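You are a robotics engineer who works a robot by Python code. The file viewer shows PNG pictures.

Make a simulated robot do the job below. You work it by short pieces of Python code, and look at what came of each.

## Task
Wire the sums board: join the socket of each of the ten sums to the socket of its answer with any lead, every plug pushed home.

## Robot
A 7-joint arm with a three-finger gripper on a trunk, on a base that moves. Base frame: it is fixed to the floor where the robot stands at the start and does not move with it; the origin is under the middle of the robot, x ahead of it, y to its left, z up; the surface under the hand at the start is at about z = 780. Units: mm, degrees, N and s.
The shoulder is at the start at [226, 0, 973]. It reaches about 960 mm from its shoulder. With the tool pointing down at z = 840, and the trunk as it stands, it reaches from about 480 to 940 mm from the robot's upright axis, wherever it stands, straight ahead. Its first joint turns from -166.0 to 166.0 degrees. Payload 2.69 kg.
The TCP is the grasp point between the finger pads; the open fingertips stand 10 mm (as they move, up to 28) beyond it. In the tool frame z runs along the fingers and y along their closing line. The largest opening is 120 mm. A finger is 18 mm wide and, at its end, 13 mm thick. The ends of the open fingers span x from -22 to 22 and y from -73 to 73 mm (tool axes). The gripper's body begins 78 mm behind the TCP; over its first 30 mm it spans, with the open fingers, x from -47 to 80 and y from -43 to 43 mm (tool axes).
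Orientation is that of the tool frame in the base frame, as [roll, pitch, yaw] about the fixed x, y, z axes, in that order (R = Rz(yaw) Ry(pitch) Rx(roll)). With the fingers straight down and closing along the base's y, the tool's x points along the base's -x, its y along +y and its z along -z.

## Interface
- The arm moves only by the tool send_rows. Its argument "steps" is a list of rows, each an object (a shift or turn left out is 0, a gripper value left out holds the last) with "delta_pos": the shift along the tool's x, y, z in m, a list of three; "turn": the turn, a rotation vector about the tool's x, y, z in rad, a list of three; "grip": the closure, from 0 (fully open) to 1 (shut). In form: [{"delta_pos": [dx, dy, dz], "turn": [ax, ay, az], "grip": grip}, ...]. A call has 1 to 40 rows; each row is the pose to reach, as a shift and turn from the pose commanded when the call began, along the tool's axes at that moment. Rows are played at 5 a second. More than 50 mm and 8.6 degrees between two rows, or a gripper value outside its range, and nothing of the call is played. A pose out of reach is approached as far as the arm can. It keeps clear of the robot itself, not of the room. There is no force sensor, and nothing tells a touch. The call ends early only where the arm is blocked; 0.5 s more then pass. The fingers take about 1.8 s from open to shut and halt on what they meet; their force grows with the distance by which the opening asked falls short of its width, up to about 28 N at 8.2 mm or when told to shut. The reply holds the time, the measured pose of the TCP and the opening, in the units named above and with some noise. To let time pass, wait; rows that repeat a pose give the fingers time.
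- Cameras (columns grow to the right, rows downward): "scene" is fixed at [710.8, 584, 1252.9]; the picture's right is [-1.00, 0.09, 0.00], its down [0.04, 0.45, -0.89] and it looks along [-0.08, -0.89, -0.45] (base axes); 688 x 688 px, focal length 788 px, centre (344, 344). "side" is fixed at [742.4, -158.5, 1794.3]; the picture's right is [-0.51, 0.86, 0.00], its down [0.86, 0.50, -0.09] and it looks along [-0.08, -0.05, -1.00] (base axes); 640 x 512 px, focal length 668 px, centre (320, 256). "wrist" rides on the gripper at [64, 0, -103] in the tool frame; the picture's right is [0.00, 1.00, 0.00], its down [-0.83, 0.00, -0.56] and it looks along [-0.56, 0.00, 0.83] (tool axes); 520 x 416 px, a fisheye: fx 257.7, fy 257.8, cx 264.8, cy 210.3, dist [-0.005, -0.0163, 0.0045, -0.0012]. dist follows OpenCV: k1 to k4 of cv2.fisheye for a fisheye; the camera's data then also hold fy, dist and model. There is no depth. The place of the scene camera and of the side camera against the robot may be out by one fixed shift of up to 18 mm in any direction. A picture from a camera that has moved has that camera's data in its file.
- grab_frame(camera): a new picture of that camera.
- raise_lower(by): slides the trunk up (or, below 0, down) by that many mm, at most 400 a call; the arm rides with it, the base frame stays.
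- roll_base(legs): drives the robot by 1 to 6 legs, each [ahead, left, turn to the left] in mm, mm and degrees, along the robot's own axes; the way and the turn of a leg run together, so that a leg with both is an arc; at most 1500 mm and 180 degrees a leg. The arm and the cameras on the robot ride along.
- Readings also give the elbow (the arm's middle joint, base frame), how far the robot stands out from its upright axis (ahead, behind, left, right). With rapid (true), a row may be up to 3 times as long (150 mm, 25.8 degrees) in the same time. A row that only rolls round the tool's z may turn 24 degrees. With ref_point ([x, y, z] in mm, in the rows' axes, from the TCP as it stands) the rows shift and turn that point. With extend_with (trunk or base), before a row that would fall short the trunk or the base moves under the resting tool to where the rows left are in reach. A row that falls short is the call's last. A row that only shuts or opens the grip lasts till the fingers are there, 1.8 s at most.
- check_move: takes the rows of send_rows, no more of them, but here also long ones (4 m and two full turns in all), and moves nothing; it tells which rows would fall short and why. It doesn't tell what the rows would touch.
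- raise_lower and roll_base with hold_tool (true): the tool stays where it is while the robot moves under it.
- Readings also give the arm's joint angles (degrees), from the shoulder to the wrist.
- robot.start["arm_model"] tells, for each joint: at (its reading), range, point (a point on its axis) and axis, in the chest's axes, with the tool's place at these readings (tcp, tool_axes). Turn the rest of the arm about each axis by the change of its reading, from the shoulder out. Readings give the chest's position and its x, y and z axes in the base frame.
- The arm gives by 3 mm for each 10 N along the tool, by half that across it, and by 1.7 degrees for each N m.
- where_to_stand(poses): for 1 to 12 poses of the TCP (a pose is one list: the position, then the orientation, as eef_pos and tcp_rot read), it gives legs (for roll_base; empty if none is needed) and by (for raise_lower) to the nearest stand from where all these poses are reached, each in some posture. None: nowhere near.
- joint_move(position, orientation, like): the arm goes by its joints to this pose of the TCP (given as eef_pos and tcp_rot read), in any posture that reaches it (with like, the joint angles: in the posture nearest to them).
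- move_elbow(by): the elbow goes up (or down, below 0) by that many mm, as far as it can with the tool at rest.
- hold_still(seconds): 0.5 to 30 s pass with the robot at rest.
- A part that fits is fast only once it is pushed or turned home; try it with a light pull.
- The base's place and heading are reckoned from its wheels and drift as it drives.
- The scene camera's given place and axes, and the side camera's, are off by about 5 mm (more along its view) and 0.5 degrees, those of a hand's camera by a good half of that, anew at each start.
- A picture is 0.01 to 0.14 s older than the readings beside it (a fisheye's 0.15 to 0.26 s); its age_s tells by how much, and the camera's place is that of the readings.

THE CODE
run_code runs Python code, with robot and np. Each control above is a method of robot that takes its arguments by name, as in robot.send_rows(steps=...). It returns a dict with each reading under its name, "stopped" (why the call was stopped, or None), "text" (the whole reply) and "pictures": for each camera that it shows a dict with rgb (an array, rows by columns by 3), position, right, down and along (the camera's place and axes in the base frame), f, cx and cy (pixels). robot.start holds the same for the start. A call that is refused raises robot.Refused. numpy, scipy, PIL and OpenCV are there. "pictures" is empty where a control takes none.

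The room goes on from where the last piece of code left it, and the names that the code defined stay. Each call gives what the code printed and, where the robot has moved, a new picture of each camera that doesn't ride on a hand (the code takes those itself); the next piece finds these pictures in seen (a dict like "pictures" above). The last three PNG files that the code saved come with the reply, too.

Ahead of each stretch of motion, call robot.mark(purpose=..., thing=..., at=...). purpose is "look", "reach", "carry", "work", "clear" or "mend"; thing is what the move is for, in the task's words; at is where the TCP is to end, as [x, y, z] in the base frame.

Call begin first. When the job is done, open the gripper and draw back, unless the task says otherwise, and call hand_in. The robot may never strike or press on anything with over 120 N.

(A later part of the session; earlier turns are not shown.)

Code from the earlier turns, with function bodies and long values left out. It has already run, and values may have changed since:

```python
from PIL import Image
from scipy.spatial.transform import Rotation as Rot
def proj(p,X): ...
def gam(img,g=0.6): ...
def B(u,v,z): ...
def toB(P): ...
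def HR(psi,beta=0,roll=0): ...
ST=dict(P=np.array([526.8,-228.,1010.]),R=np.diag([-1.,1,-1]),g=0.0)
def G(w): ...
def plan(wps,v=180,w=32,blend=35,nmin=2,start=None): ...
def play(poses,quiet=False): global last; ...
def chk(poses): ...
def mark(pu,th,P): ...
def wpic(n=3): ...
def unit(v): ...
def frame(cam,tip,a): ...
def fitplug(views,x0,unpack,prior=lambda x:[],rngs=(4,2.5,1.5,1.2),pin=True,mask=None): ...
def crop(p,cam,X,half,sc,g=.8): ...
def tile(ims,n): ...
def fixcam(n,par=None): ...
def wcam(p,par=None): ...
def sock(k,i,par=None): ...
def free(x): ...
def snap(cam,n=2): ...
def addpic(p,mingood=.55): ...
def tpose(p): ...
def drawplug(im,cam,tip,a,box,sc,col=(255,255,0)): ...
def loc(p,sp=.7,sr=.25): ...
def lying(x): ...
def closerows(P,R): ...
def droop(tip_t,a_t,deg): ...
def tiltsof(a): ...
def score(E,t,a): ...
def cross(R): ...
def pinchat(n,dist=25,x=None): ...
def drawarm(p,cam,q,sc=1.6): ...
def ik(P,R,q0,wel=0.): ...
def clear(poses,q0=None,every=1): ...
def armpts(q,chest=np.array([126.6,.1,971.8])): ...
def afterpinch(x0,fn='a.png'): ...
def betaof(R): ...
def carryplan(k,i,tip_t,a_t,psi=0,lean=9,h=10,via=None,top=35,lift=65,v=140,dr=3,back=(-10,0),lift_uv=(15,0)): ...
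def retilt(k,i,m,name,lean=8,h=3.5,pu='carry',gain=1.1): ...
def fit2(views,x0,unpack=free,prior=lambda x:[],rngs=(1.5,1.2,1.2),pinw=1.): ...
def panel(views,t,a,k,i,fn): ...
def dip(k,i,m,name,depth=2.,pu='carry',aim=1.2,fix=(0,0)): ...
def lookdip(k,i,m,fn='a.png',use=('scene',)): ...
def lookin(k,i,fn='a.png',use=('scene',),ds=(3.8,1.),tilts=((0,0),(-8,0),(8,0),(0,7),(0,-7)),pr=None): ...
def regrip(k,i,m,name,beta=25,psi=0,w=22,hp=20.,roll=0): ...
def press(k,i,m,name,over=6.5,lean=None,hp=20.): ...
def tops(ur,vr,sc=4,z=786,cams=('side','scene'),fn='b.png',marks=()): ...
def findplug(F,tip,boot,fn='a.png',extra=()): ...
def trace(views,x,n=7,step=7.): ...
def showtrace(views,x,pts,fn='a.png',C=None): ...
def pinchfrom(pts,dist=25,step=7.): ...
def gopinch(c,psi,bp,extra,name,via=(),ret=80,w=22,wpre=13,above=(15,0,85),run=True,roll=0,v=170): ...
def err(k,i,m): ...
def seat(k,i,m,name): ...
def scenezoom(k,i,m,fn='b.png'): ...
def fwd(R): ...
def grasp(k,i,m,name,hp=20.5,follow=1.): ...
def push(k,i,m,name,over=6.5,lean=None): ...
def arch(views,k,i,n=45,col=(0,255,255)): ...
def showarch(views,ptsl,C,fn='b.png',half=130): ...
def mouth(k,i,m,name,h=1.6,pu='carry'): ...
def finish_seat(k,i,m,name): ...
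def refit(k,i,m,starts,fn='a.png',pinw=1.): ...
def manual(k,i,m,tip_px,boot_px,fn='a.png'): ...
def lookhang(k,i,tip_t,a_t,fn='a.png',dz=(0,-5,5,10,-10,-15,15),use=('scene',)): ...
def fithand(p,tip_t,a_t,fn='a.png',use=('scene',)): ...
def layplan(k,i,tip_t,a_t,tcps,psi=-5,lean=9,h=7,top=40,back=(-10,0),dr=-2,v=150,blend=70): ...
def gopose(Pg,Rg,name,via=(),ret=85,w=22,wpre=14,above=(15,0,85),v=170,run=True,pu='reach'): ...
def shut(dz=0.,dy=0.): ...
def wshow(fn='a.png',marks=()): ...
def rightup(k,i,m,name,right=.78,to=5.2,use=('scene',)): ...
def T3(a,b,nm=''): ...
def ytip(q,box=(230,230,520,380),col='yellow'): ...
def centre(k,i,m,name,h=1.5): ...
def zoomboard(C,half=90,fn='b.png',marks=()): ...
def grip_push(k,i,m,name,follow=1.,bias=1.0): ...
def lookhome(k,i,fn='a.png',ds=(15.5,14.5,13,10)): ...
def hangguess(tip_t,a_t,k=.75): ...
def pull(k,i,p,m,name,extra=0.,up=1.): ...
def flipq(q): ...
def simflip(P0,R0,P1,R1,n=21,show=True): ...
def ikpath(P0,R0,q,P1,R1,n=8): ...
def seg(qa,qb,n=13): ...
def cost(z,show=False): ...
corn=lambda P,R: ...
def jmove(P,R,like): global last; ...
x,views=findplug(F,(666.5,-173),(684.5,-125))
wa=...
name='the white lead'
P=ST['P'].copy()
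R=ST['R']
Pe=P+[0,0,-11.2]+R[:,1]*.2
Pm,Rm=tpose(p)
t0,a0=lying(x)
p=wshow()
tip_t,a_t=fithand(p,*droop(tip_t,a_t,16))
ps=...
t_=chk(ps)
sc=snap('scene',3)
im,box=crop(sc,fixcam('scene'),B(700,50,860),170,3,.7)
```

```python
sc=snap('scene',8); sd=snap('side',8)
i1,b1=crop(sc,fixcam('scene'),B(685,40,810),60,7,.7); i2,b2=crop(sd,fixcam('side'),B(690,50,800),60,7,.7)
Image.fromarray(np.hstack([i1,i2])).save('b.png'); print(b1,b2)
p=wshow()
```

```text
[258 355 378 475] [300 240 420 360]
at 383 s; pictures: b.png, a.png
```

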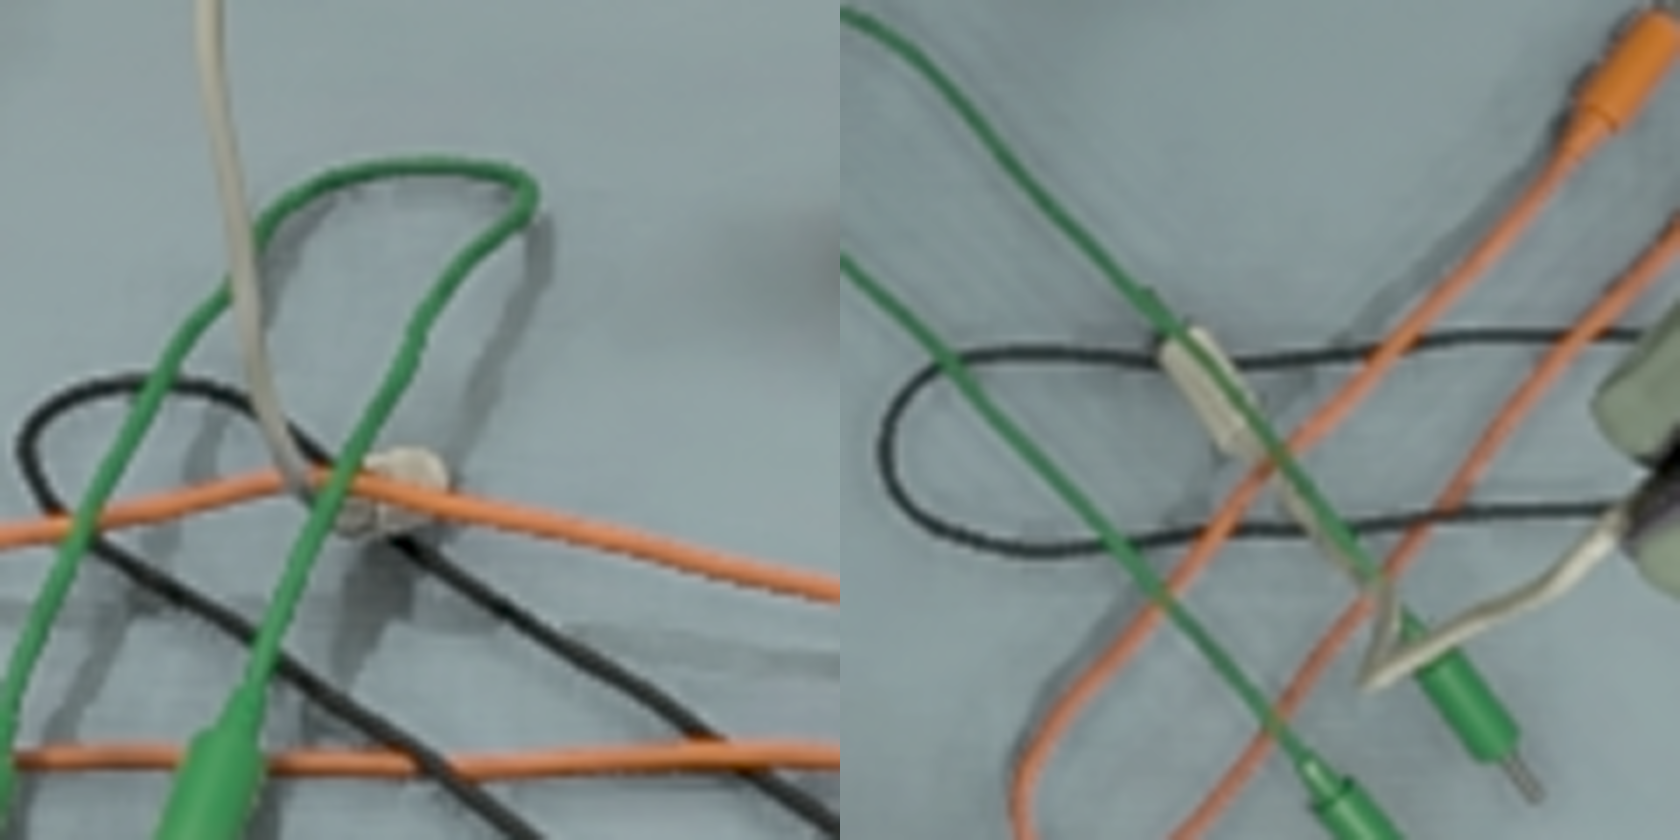

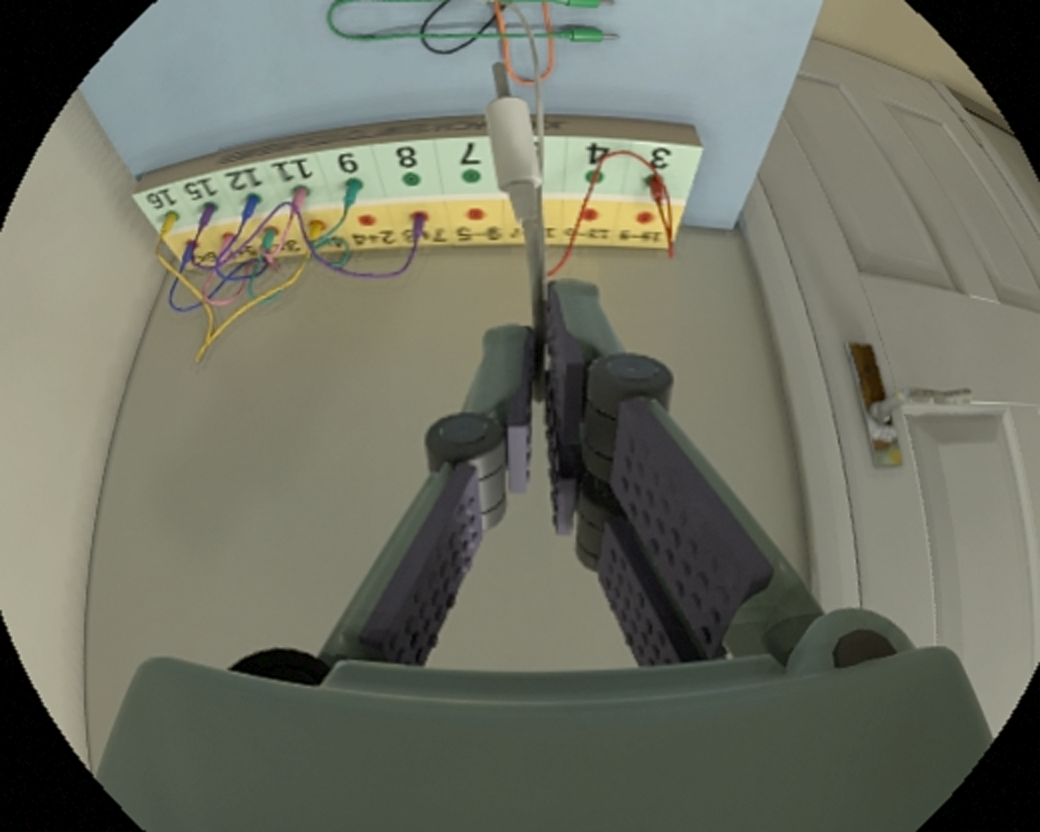

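```python
ps=plan([(B(660,45,1206),HR(0,36),1),(B(662,-80,1197),HR(0,38),1)],v=110,blend=40)
t_=chk(ps); print(len(ps),t_)
if t_.startswith('every'):
    mark('carry','the white lead: draw it out of the heap',ps[-1][0]); play(ps)
sc=snap('scene',5); sd=snap('side',5)
i1,b1=crop(sc,fixcam('scene'),B(685,20,820),90,5,.7); i2,b2=crop(sd,fixcam('side'),B(690,30,800),90,5,.7)
Image.fromarray(np.hstack([i1,i2])).save('b.png'); print(b1,b2)
```

```text
13 every row is in reach
t 385.9 n 13 cmdB [ 662.  -80. 1197.] errB [0.69 0.15 0.4 ] rot [-0.24 -0.    0.21] w 3.2 q [ -26.  124.   48.   98.  -96. -107.  -67.] chest z 972.7
[231 307 411 487] [260 200 440 380]
at 388 s; pictures: scene, side, b.png
```

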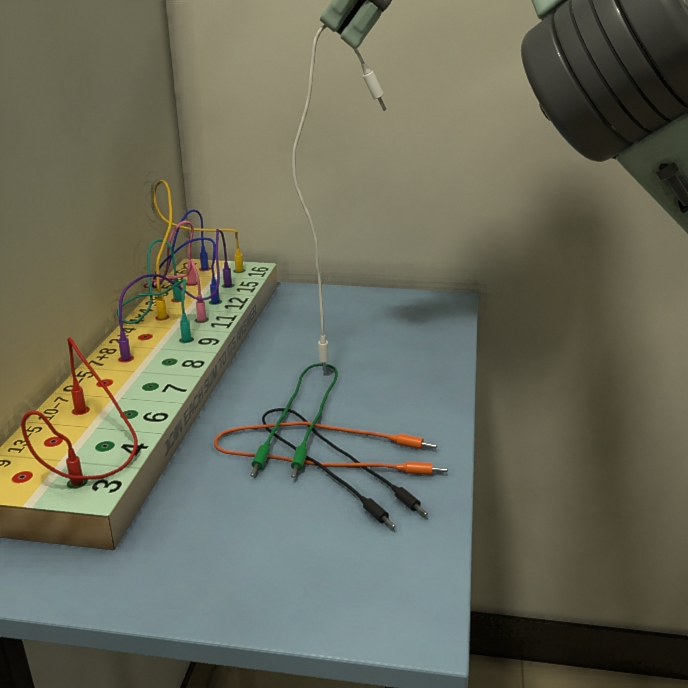

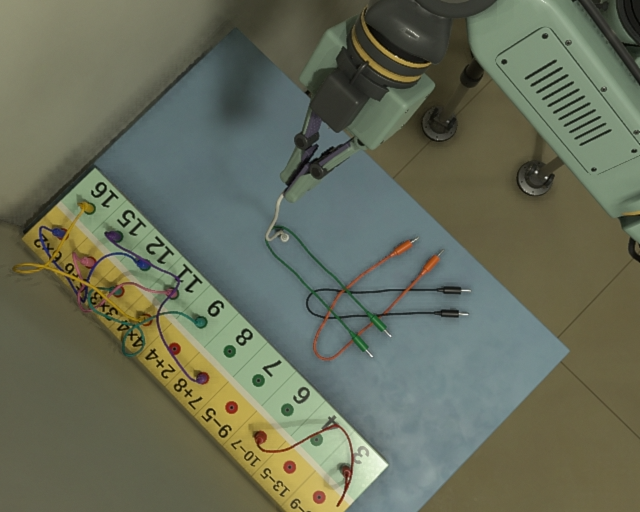

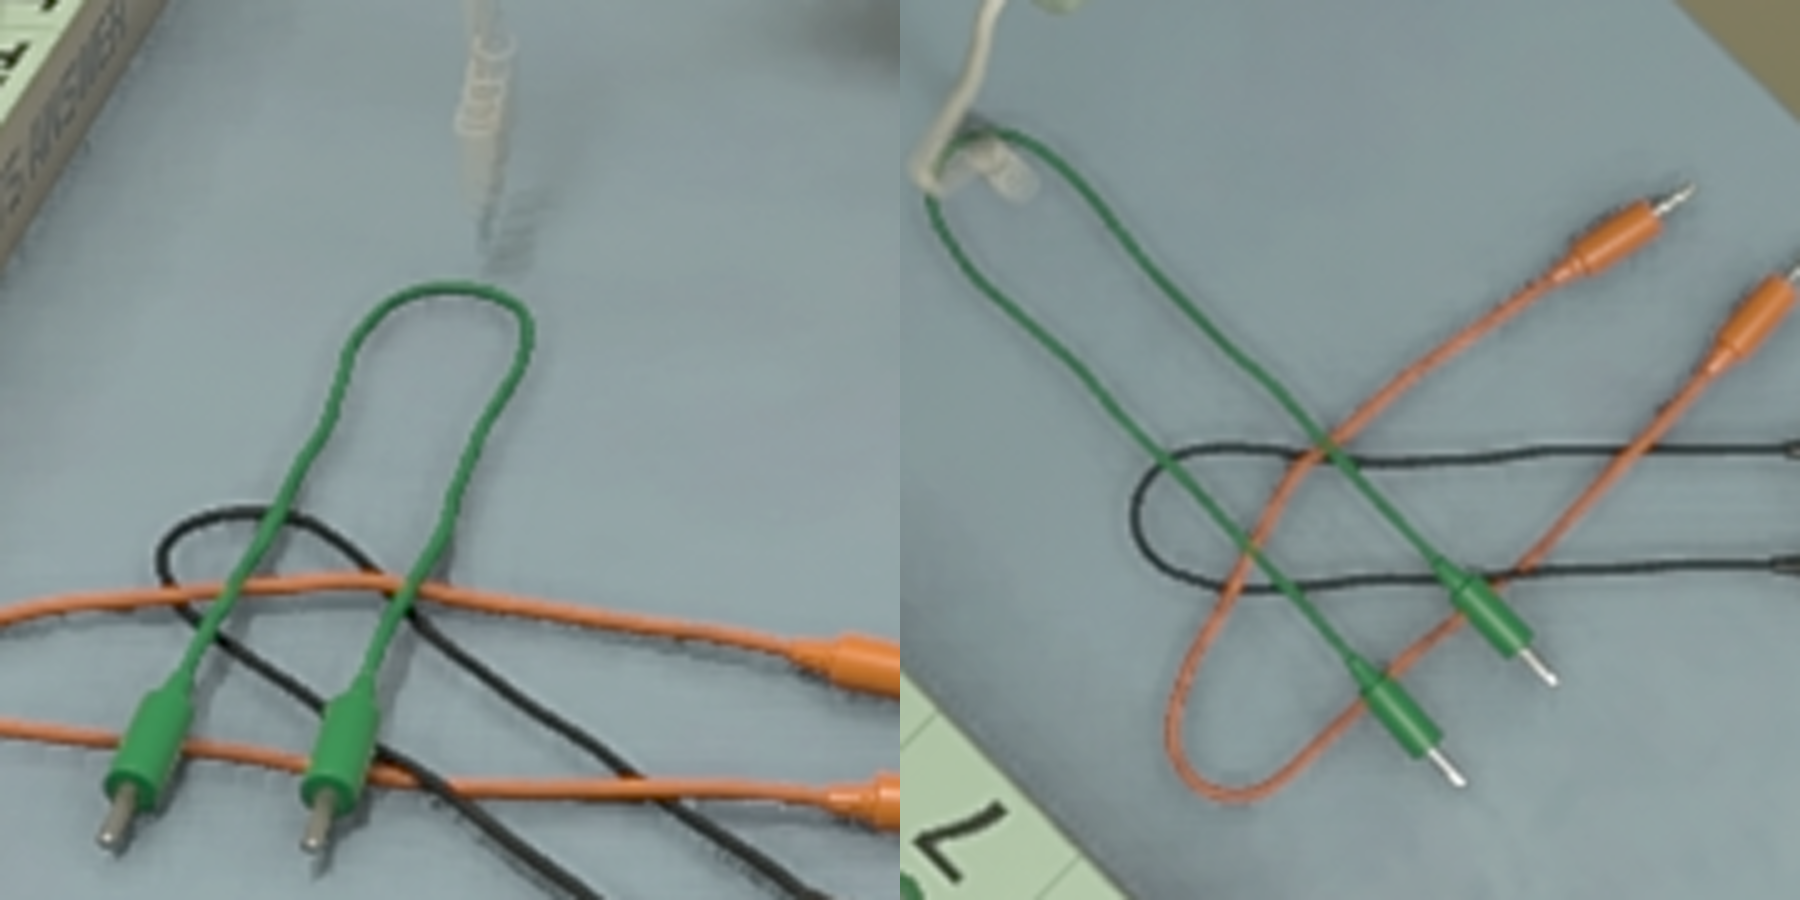

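```python
p=wpic(3); addpic(p); loc(p,1.5,.3); Pm,Rm=tpose(p); cw=wcam(p)
sc=snap('scene',4); sd=snap('side',1); cs=fixcam('scene'); cd=fixcam('side')
un=lambda x:(Pm+Rm@x[:3],Rm@unit([-1,x[3],x[4]]))
best=None
for st in ([78,-7,55,.14,-.65],[80,-7,50,.14,-.55],[75,-7,60,.14,-.8]):
    x1,E,er=fitplug([(cw,p)],st,un)
    x2,sc_,nu=fit2([(cw,p),(cs,sc)],x1,un,rngs=(5,3,2,1.2)); print(x1,x2,sc_,nu)
    if best is None or sum(sc_)>sum(best[0]): best=(sc_,x2)
x2=best[1]; tip_t,a_t=x2[:3],unit([-1,x2[3],x2[4]]); t,a=un(x2); print('tilts',tiltsof(a))
ims=[]
for cam,q in [(cw,p),(cs,sc)]:
    px=np.linalg.norm(proj(cam,t+20*a+frame(cam,t,a)[0])-proj(cam,t+20*a)); h=int(55*px); s2=280/h
    im,box=crop(q,cam,t+35*a,h,s2,.7); drawplug(im,cam,t,a,box,s2); ims.append(im)
Image.fromarray(tile(ims,2)).save('a.png')
sc1=snap('scene',1); sd=snap('side',1)
i1,b1=crop(sc1,cs,B(700,-110,810),50,6,.7); i2,b2=crop(sd,cd,B(700,-110,800),50,6,.7)
Image.fromarray(np.hstack([i1,i2])).save('b.png'); print(b1,b2)
```

```text
loc 11 [ 0.62  1.09  0.14  0.03 -0.05  0.02] 0.12
[79.36 -6.29 47.53  0.05 -0.59] [79.24 -7.42 47.27  0.08 -0.62] [20.2, 3.5] [ 0.44 -0.69 -0.6  -0.54 -0.01  0.45]
[79.68 -5.57 49.51  0.01 -0.56] [80.57 -5.47 56.05 -0.01 -0.51] [19.5, 28.6] [ 0.44  0.58  0.46 -0.83 -0.2  -0.05]
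[73.21 -5.33 44.09 -0.02 -1.35] [73.73 -5.18 50.29 -0.03 -1.23] [19.9, 7.5] [ 0.12  0.3   0.27  0.14 -0.01 -0.25]
tilts (np.float64(25.03286524443224), np.float64(-0.27193438190212554))
[280 300 380 400] [229 179 329 279]
at 397 s; pictures: a.png, b.png
```

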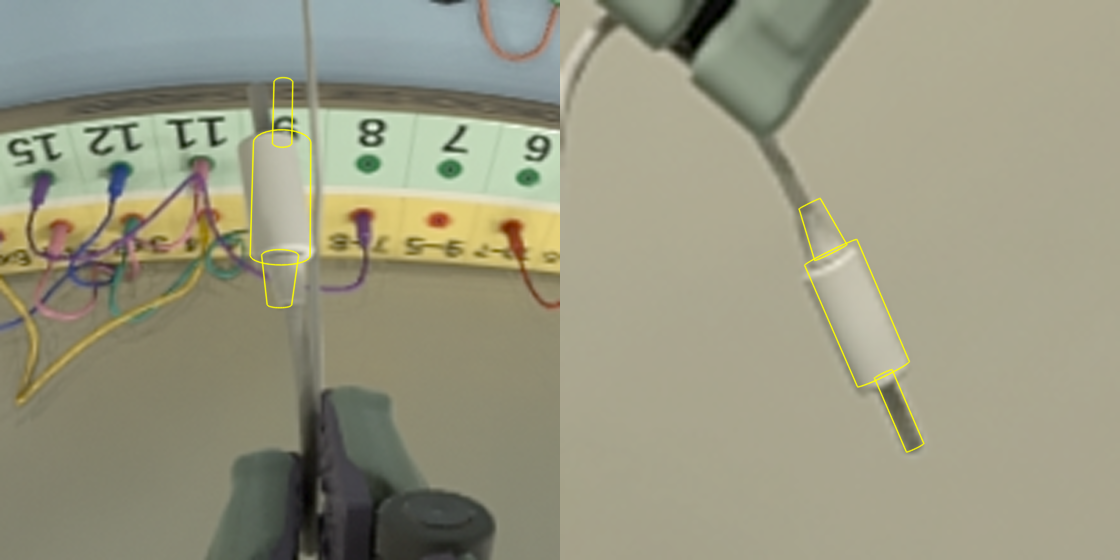

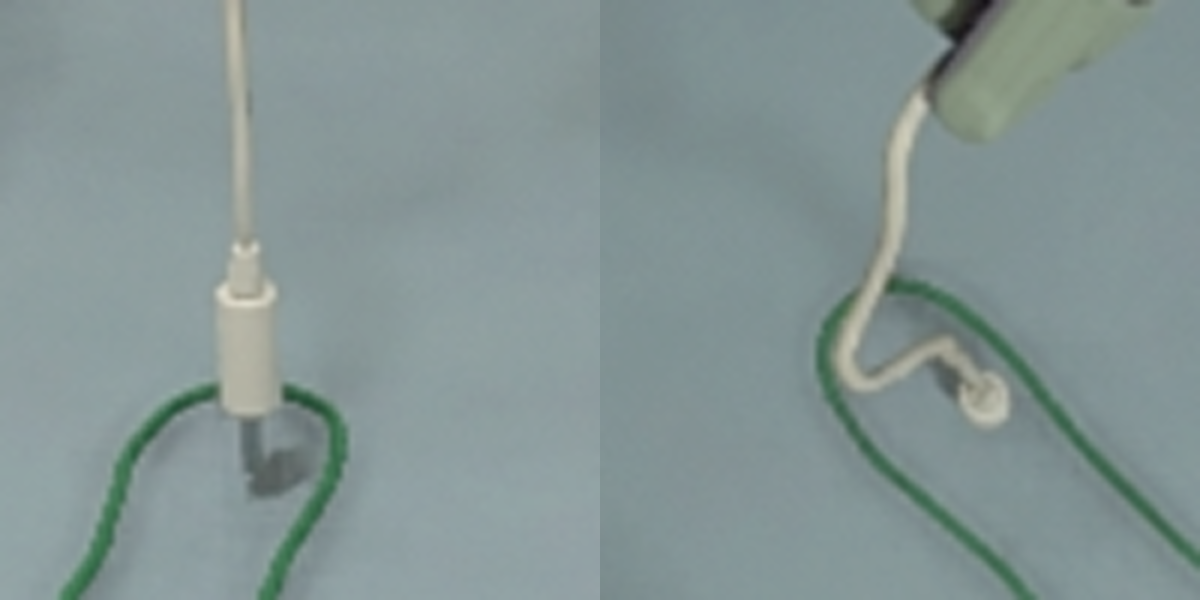

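```python
name='the white plug to the socket of 8'
tip_t=np.array([80.3,-9.3,55.5]); a_t=unit([-1,.165,-.5])
ps,tip2,a2,ok=layplan('A',4,tip_t,a_t,[(655,-105,1222,.0),(645,-215,1215,.05),(655,-215,1165,.15),(735,-150,1095,.5)],psi=-3,lean=9,h=11,top=45,dr=-7,v=125,blend=50)
if ok:
    mark('carry',name,ps[-1][0]); play(ps); m=lookhang('A',4,tip2,a2)
```

```text
beta 62 rows 28 would fall short: row 6, 7, 8 (row 6: joint 2, 6 at its end (1 is at the shoulder); short by 12.0 mm and 0.0 degrees; another posture of the arm reaches the last pose; with extend_with the robot looks for a place from which the rows are in reach)
clearance {'side': (141, 'wrist'), 'back': (70, 'hand'), 'table': (112, 'hand')} q end [-30.  93.  82. 112. -38. -73. -64.] ik err 0.0
at 397 s; pictures: scene, side
```

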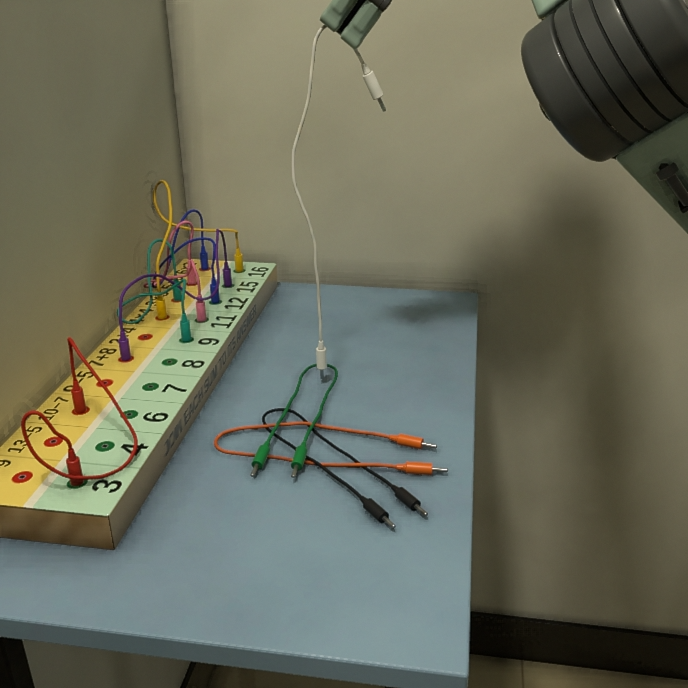

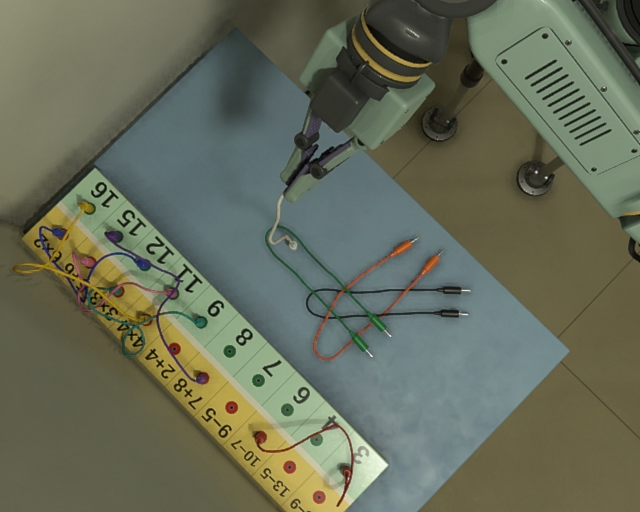

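```python
ps,tip2,a2,ok=layplan('A',4,tip_t,a_t,[(658,-105,1210,.35),(645,-215,1200,.7),(655,-215,1150,.75),(735,-150,1085,.85)],psi=-3,lean=9,h=11,top=45,dr=-7,v=125,blend=50)
if ok:
    mark('carry',name,ps[-1][0]); play(ps); m=lookhang('A',4,tip2,a2)
```

```text
beta 62 rows 27 every row is in reach
clearance {'side': (138, 'hand'), 'back': (70, 'hand'), 'table': (112, 'hand')} q end [-30.  95.  83. 112. -39. -72. -65.] ik err 0.0
t 402.8 n 27 cmdB [875.07 -36.56 928.16] errB [-1.37  2.7   0.44] rot [-0.02  0.1  -0.24] w 3.2 q [-30.  93.  82. 112. -38. -73. -64.] chest z 975.6
loc 9 [-0.74  1.58 -0.99  0.03 -0.01 -0.05] 0.05
wrist only [-17.3    1.2   13.17] [33.67 -1.42] 19.9
stereo     [-9.54  0.57 14.51] [17.33 -0.16] [9.7, 37.7] [-0.01  0.01  0.02  0.14 -0.31  0.04]
rigid      [-2.    2.72 10.28] [ 9.06 -0.42]
in tool [ 83.39 -11.49  38.55] [-0.97  0.16 -0.19] hand-cmd [-1.89  2.86 -0.71]
at 403 s; pictures: scene, side, a.png
```

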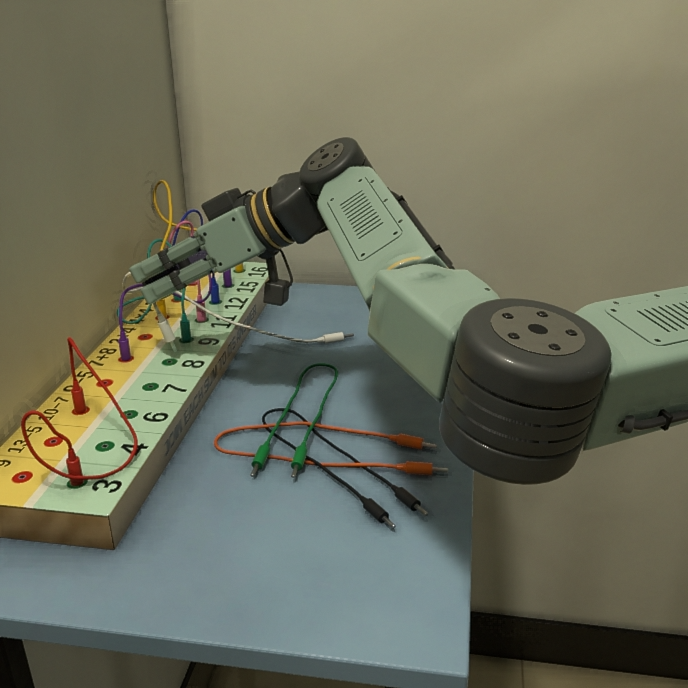

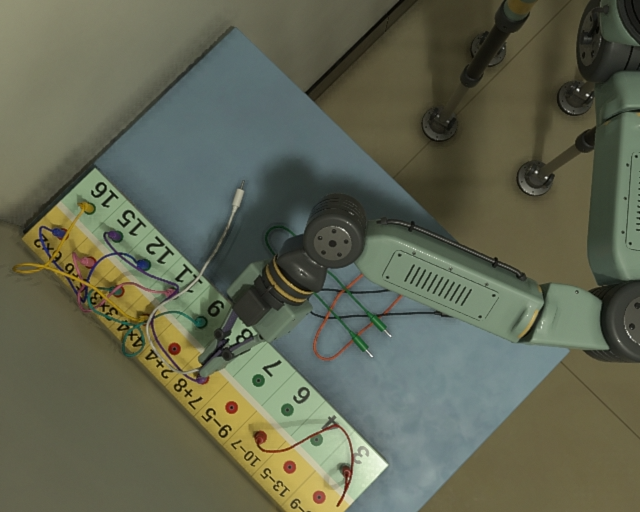

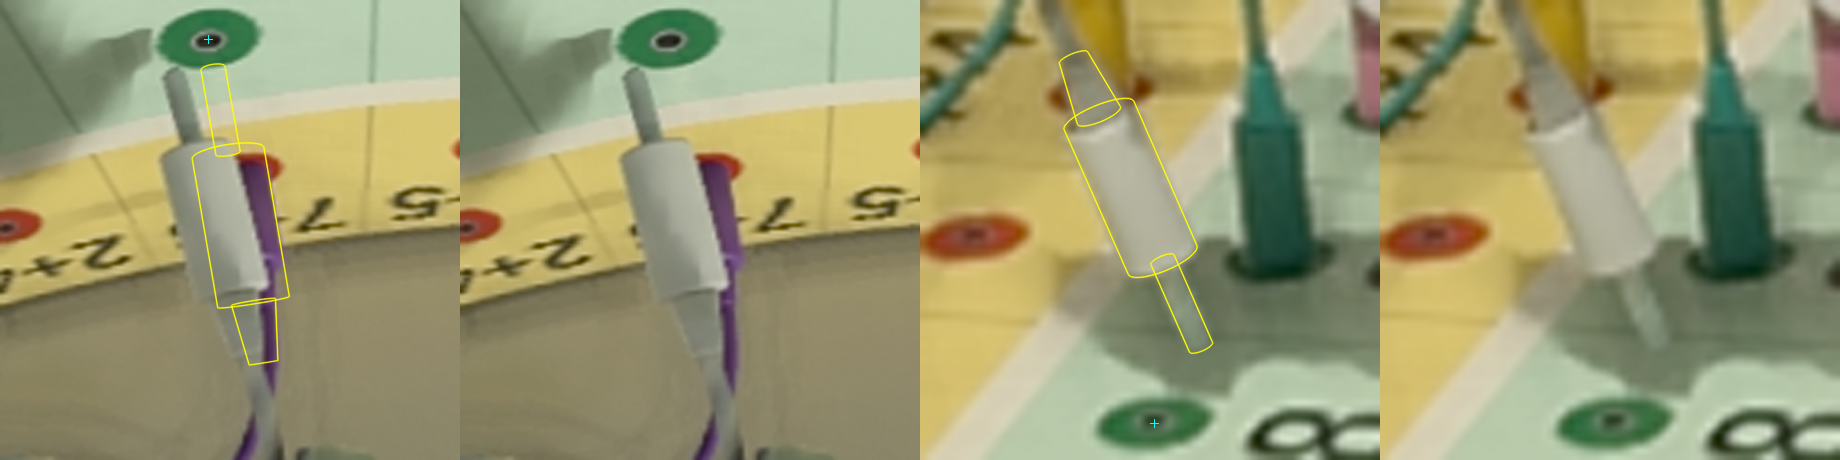

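```python
m=refit('A',4,m,[[-9,-6,13,17,6],[-9,-7,12,16,8],[-9,-5,13,17,4]])
```

```text
[-9, -6, 13, 17, 6] -> [-6.72 -6.12 11.61] [14.87  5.06] [36.8, 31.7]
[-9, -7, 12, 16, 8] -> [-6.7  -6.12 11.6 ] [14.86  5.08] [36.8, 32.0]
[-9, -5, 13, 17, 4] -> [-6.71 -6.12 11.62] [14.87  5.07] [36.6, 31.7]
best [-6.7  -6.12 11.6 ] [14.86  5.08] [36.8, 32.0] [ 0.35  0.15 -0.02  0.15 -0.64  0.04] in tool [ 83.47 -18.25  42.5 ] [-0.94  0.24 -0.23]
at 403 s; pictures: a.png
```

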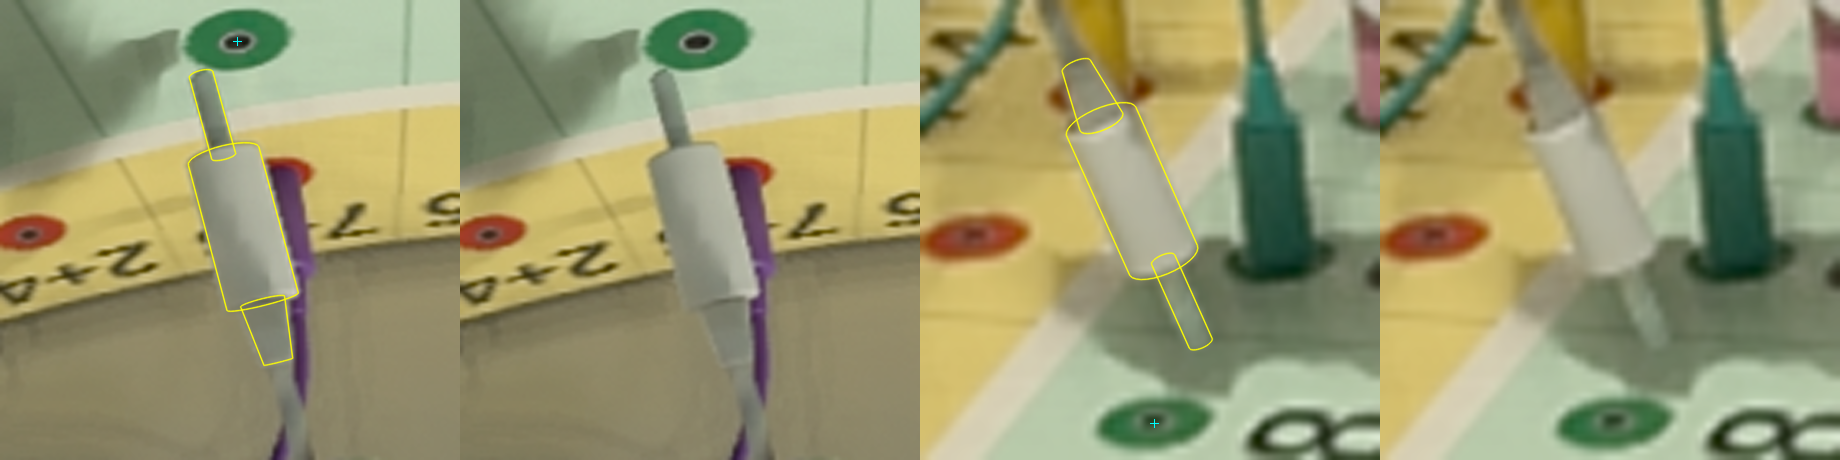

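```python
def mouthturn(k,i,m,name,lean=(9.,0.),h=2.5,kk=.65,piv=(24,-2,24)):
    Pm,Rm=tpose(m['p']); up=free([0,0,0,*lean])[1]; ax=np.cross(m['a'],up); om=ax/np.linalg.norm(ax)*np.arccos(m['a']@up)/kk
    Mh=Rot.from_rotvec(om).as_matrix(); Mr=Rm.T@Rot.from_rotvec(-(1-kk)*om).as_matrix()@Rm; piv=np.array(piv,float)
    tip2=piv+Mr@(m['tip_t']-piv); a2=Mr@m['a_t']; R2=Mh@ST['R']
    Pm2=sock(k,i)+[0,0,h]-np.r_[up[:2],0]*1.5-Mh@Rm@tip2; Pt=Pm2+(ST['P']-Pm)*.8
    ps=plan([(ST['P']+(Pt-ST['P'])*[.8,.8,.45],Rot.from_rotvec(om*.8).as_matrix()@ST['R'],1),(Pt,R2,1)],v=35,w=16,nmin=5)
    print('beta',betaof(R2),chk(ps)); clear(ps)
    mark('carry',name,Pt); play(ps); return lookhang(k,i,tip2,a2)
m=mouthturn('A',4,m,name,lean=(9.5,1),h=3.5); print(err('A',4,m))
```

```text
beta 69.94203558671228 every row is in reach
clearance {'side': (310, 'hand'), 'back': (70, 'hand'), 'table': (92, 'hand')} q end [-30.  92.  87. 116. -25. -74. -67.] ik err 0.0
t 404.7 n 7 cmdB [870.68 -37.42 919.06] errB [ 1.63  0.51 -0.86] rot [-0.09 -0.1   0.09] w 3.2 q [-30.  93.  88. 116. -25. -74. -67.] chest z 971.1
loc 5 [ 0.08  1.52 -1.03 -0.04 -0.09  0.05] 0.05
wrist only [-2.02 -1.52  4.09] [9.75 1.98] 33.6
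stereo     [ 0.58 -1.62  3.  ] [10.21  1.6 ] [39.5, 33.3] [ 0.3   0.25  0.05  0.19 -0.03 -0.04]
rigid      [ 2.03 -0.73  2.65] [9.26 1.15]
in tool [ 83.59 -21.56  37.83] [-0.94  0.29 -0.17] hand-cmd [ 0.4   1.7  -1.45]
[ 0.8  -1.58  3.  ]
at 405 s; pictures: scene, side, a.png
```

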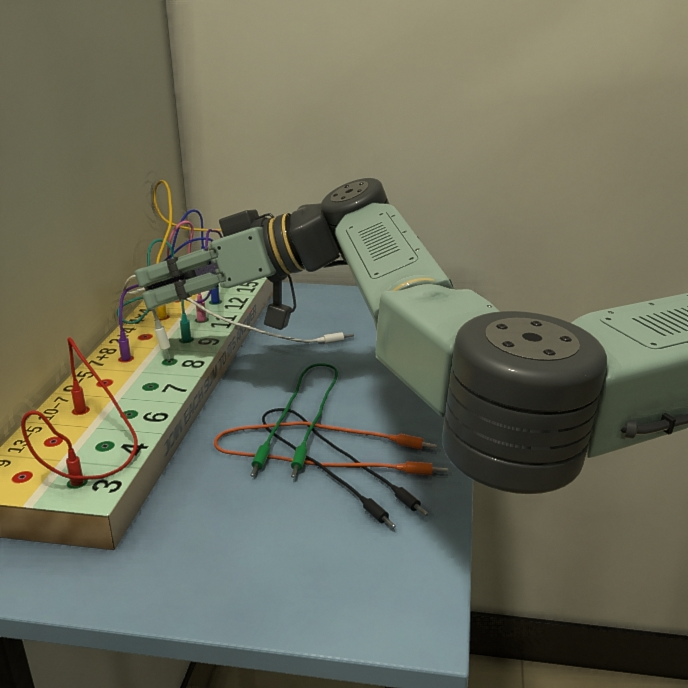

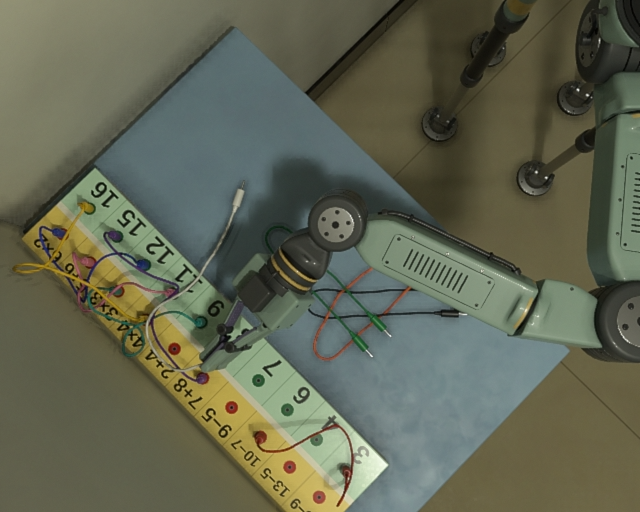

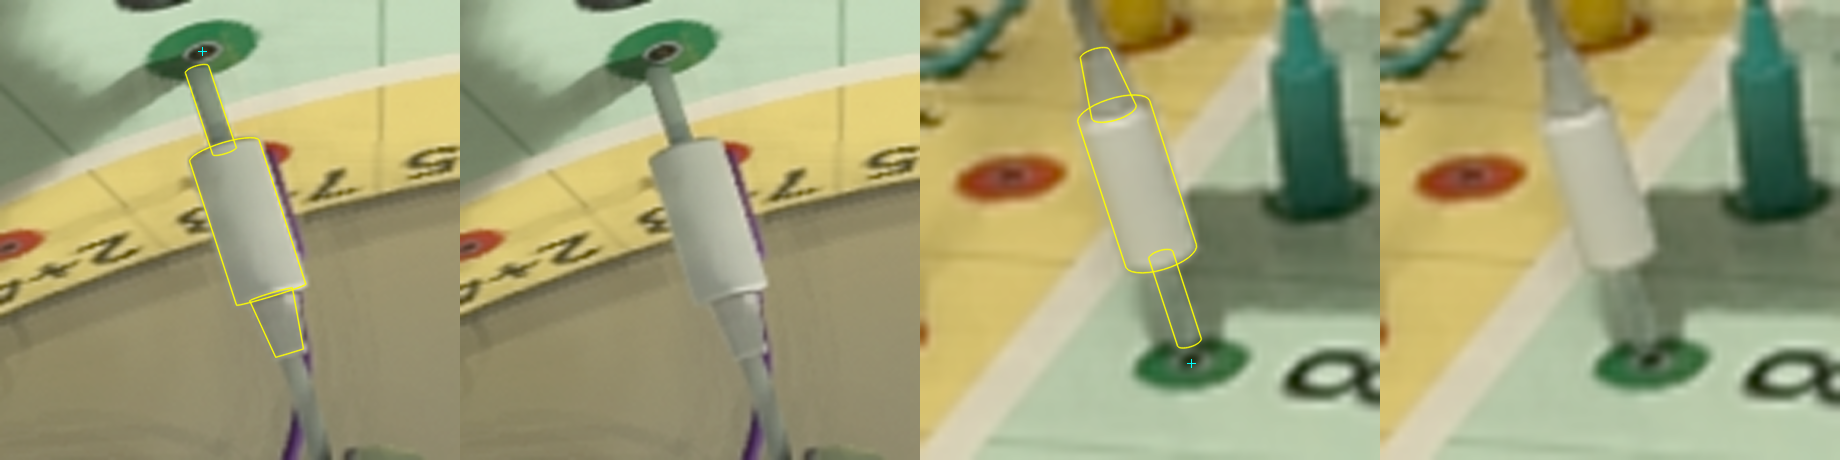

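```python
m=dip('A',4,m,name,depth=2.3,fix=(0,.3))
```

```text
t 405.7 n 4 cmdB [869.41 -35.61 913.75] errB [0.66 0.19 0.55] rot [-0.09 -0.1   0.09] w 3.2 q [-31.  92.  88. 116. -24. -74. -67.] chest z 971.1
loc 5 [ 0.78  1.5  -0.29 -0.01 -0.1   0.1 ] 0.07
tip [ 0.06  0.27 -1.14] lean [8.58 1.46] at the surface [0.23 0.3 ] [26.1, 31.8]
at 406 s; pictures: scene, side, a.png
```

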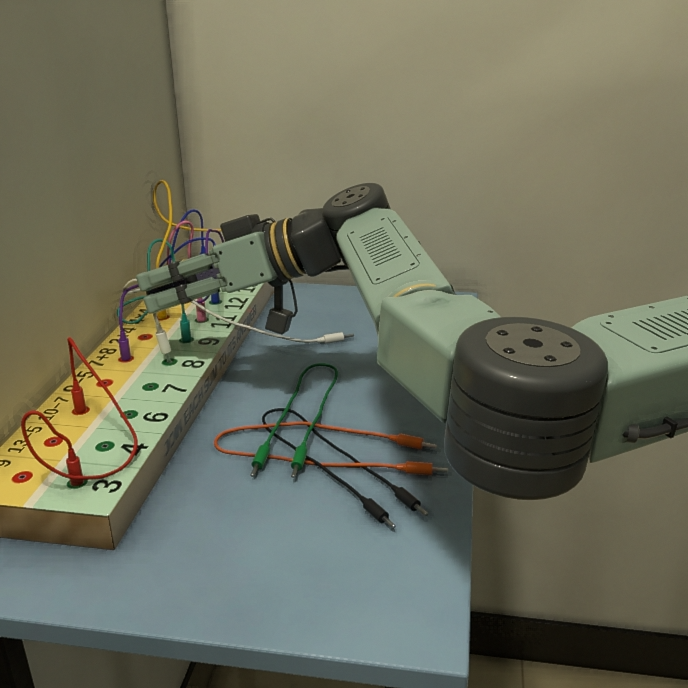

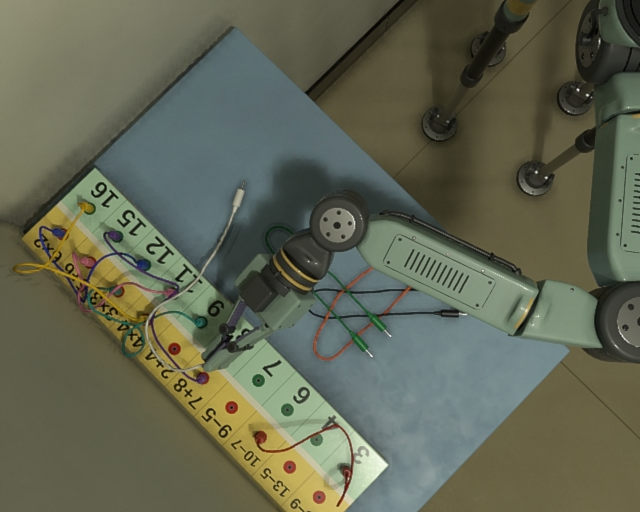

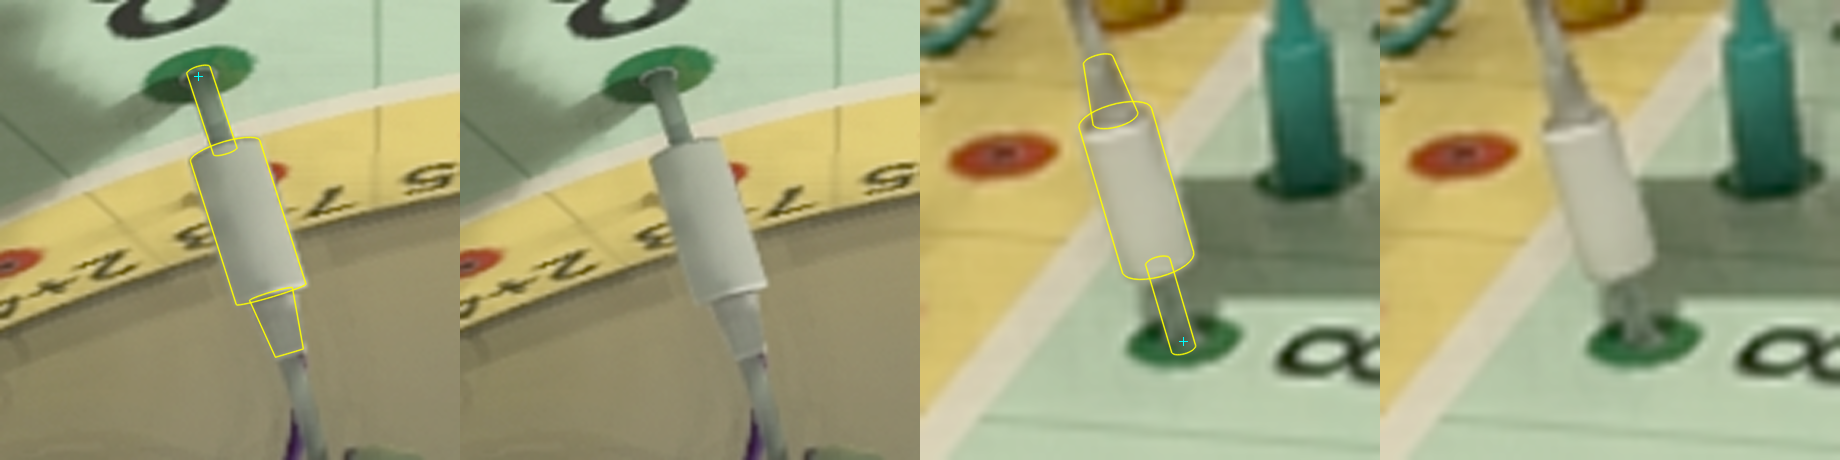

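```python
m=rightup('A',4,m,name,right=.95,to=5.2)
```

```text
t 407.0 n 4 cmdB [862.75 -36.73 910.09] errB [ 0.35 -0.07  0.51] rot [-0.06 -0.13  0.08] w 3.2 q [-31.  93.  89. 117. -24. -74. -68.] chest z 971.4
loc 8 [ 0.49  1.13 -0.26 -0.04 -0.12  0.08] 0.04
in hole: depth,tilts,offset [ 3.16 -3.57  6.31 -0.19  0.15] [25.7, 29.1]
hole in tool [ 77.2  -18.35  43.17] hand-cmd [ 0.21  1.11 -0.28]
at 407 s; pictures: scene, side, a.png
```

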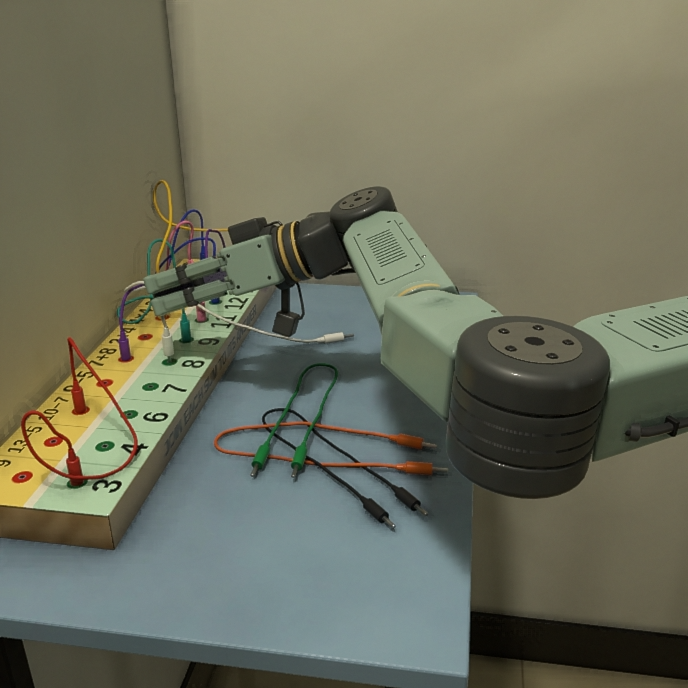

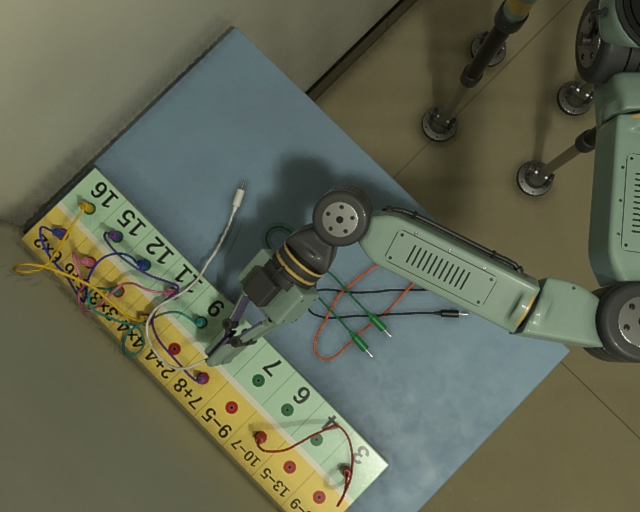

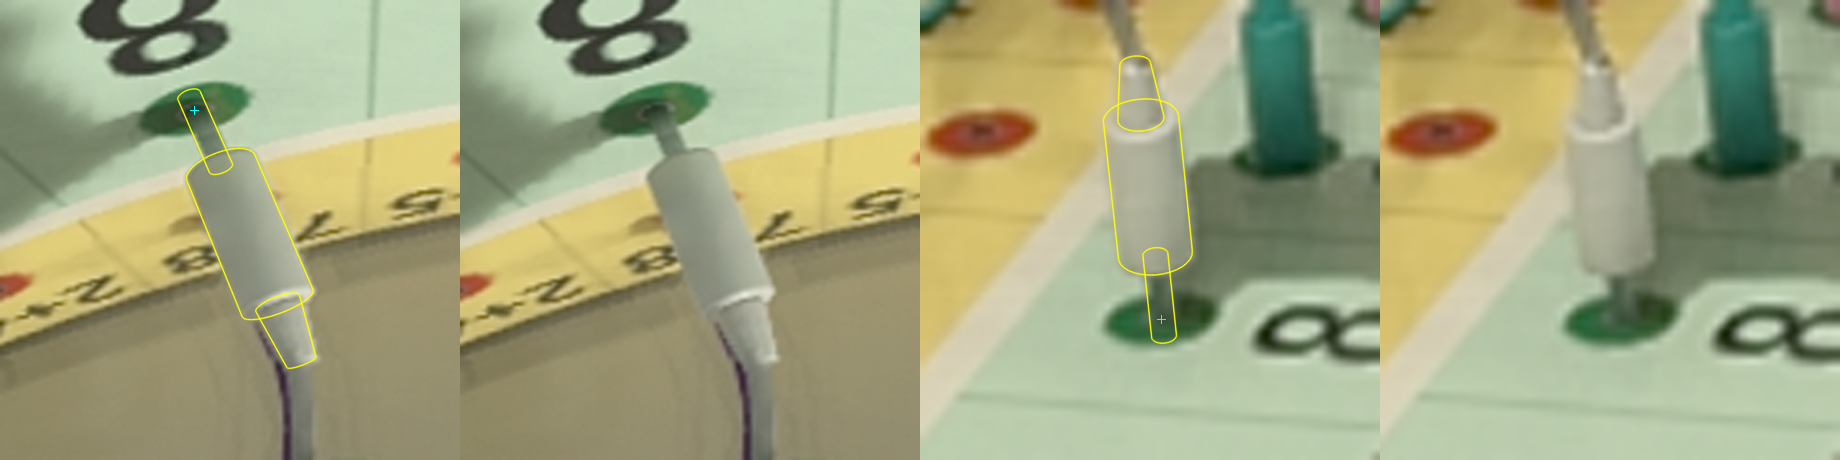

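```python
name='the white plug in the socket of 8'; m=regrip('A',4,m,name,beta=34,psi=0,w=21); scenezoom('A',4,m)
```

```text
every row is in reach
t 410.2 n 12 cmdB [871.25 -32.83 872.42] errB [ 0.1   0.84 -0.82] rot [ 0.08 -0.2  -0.15] w 17.1 q [-23.  92.  78.  96. -65. -83. -57.] chest z 971.7
loc 11 [-1.12  0.27  0.12 -0.06 -0.15 -0.07] 0.08
in hole: depth,tilts,offset [ 3.13  8.72  2.65 -0.    0.07] [19.4]
hole in tool [23.64  0.92 46.55] hand-cmd [-1.35 -0.19 -0.07]
at 410 s; pictures: scene, side, a.png, b.png
```

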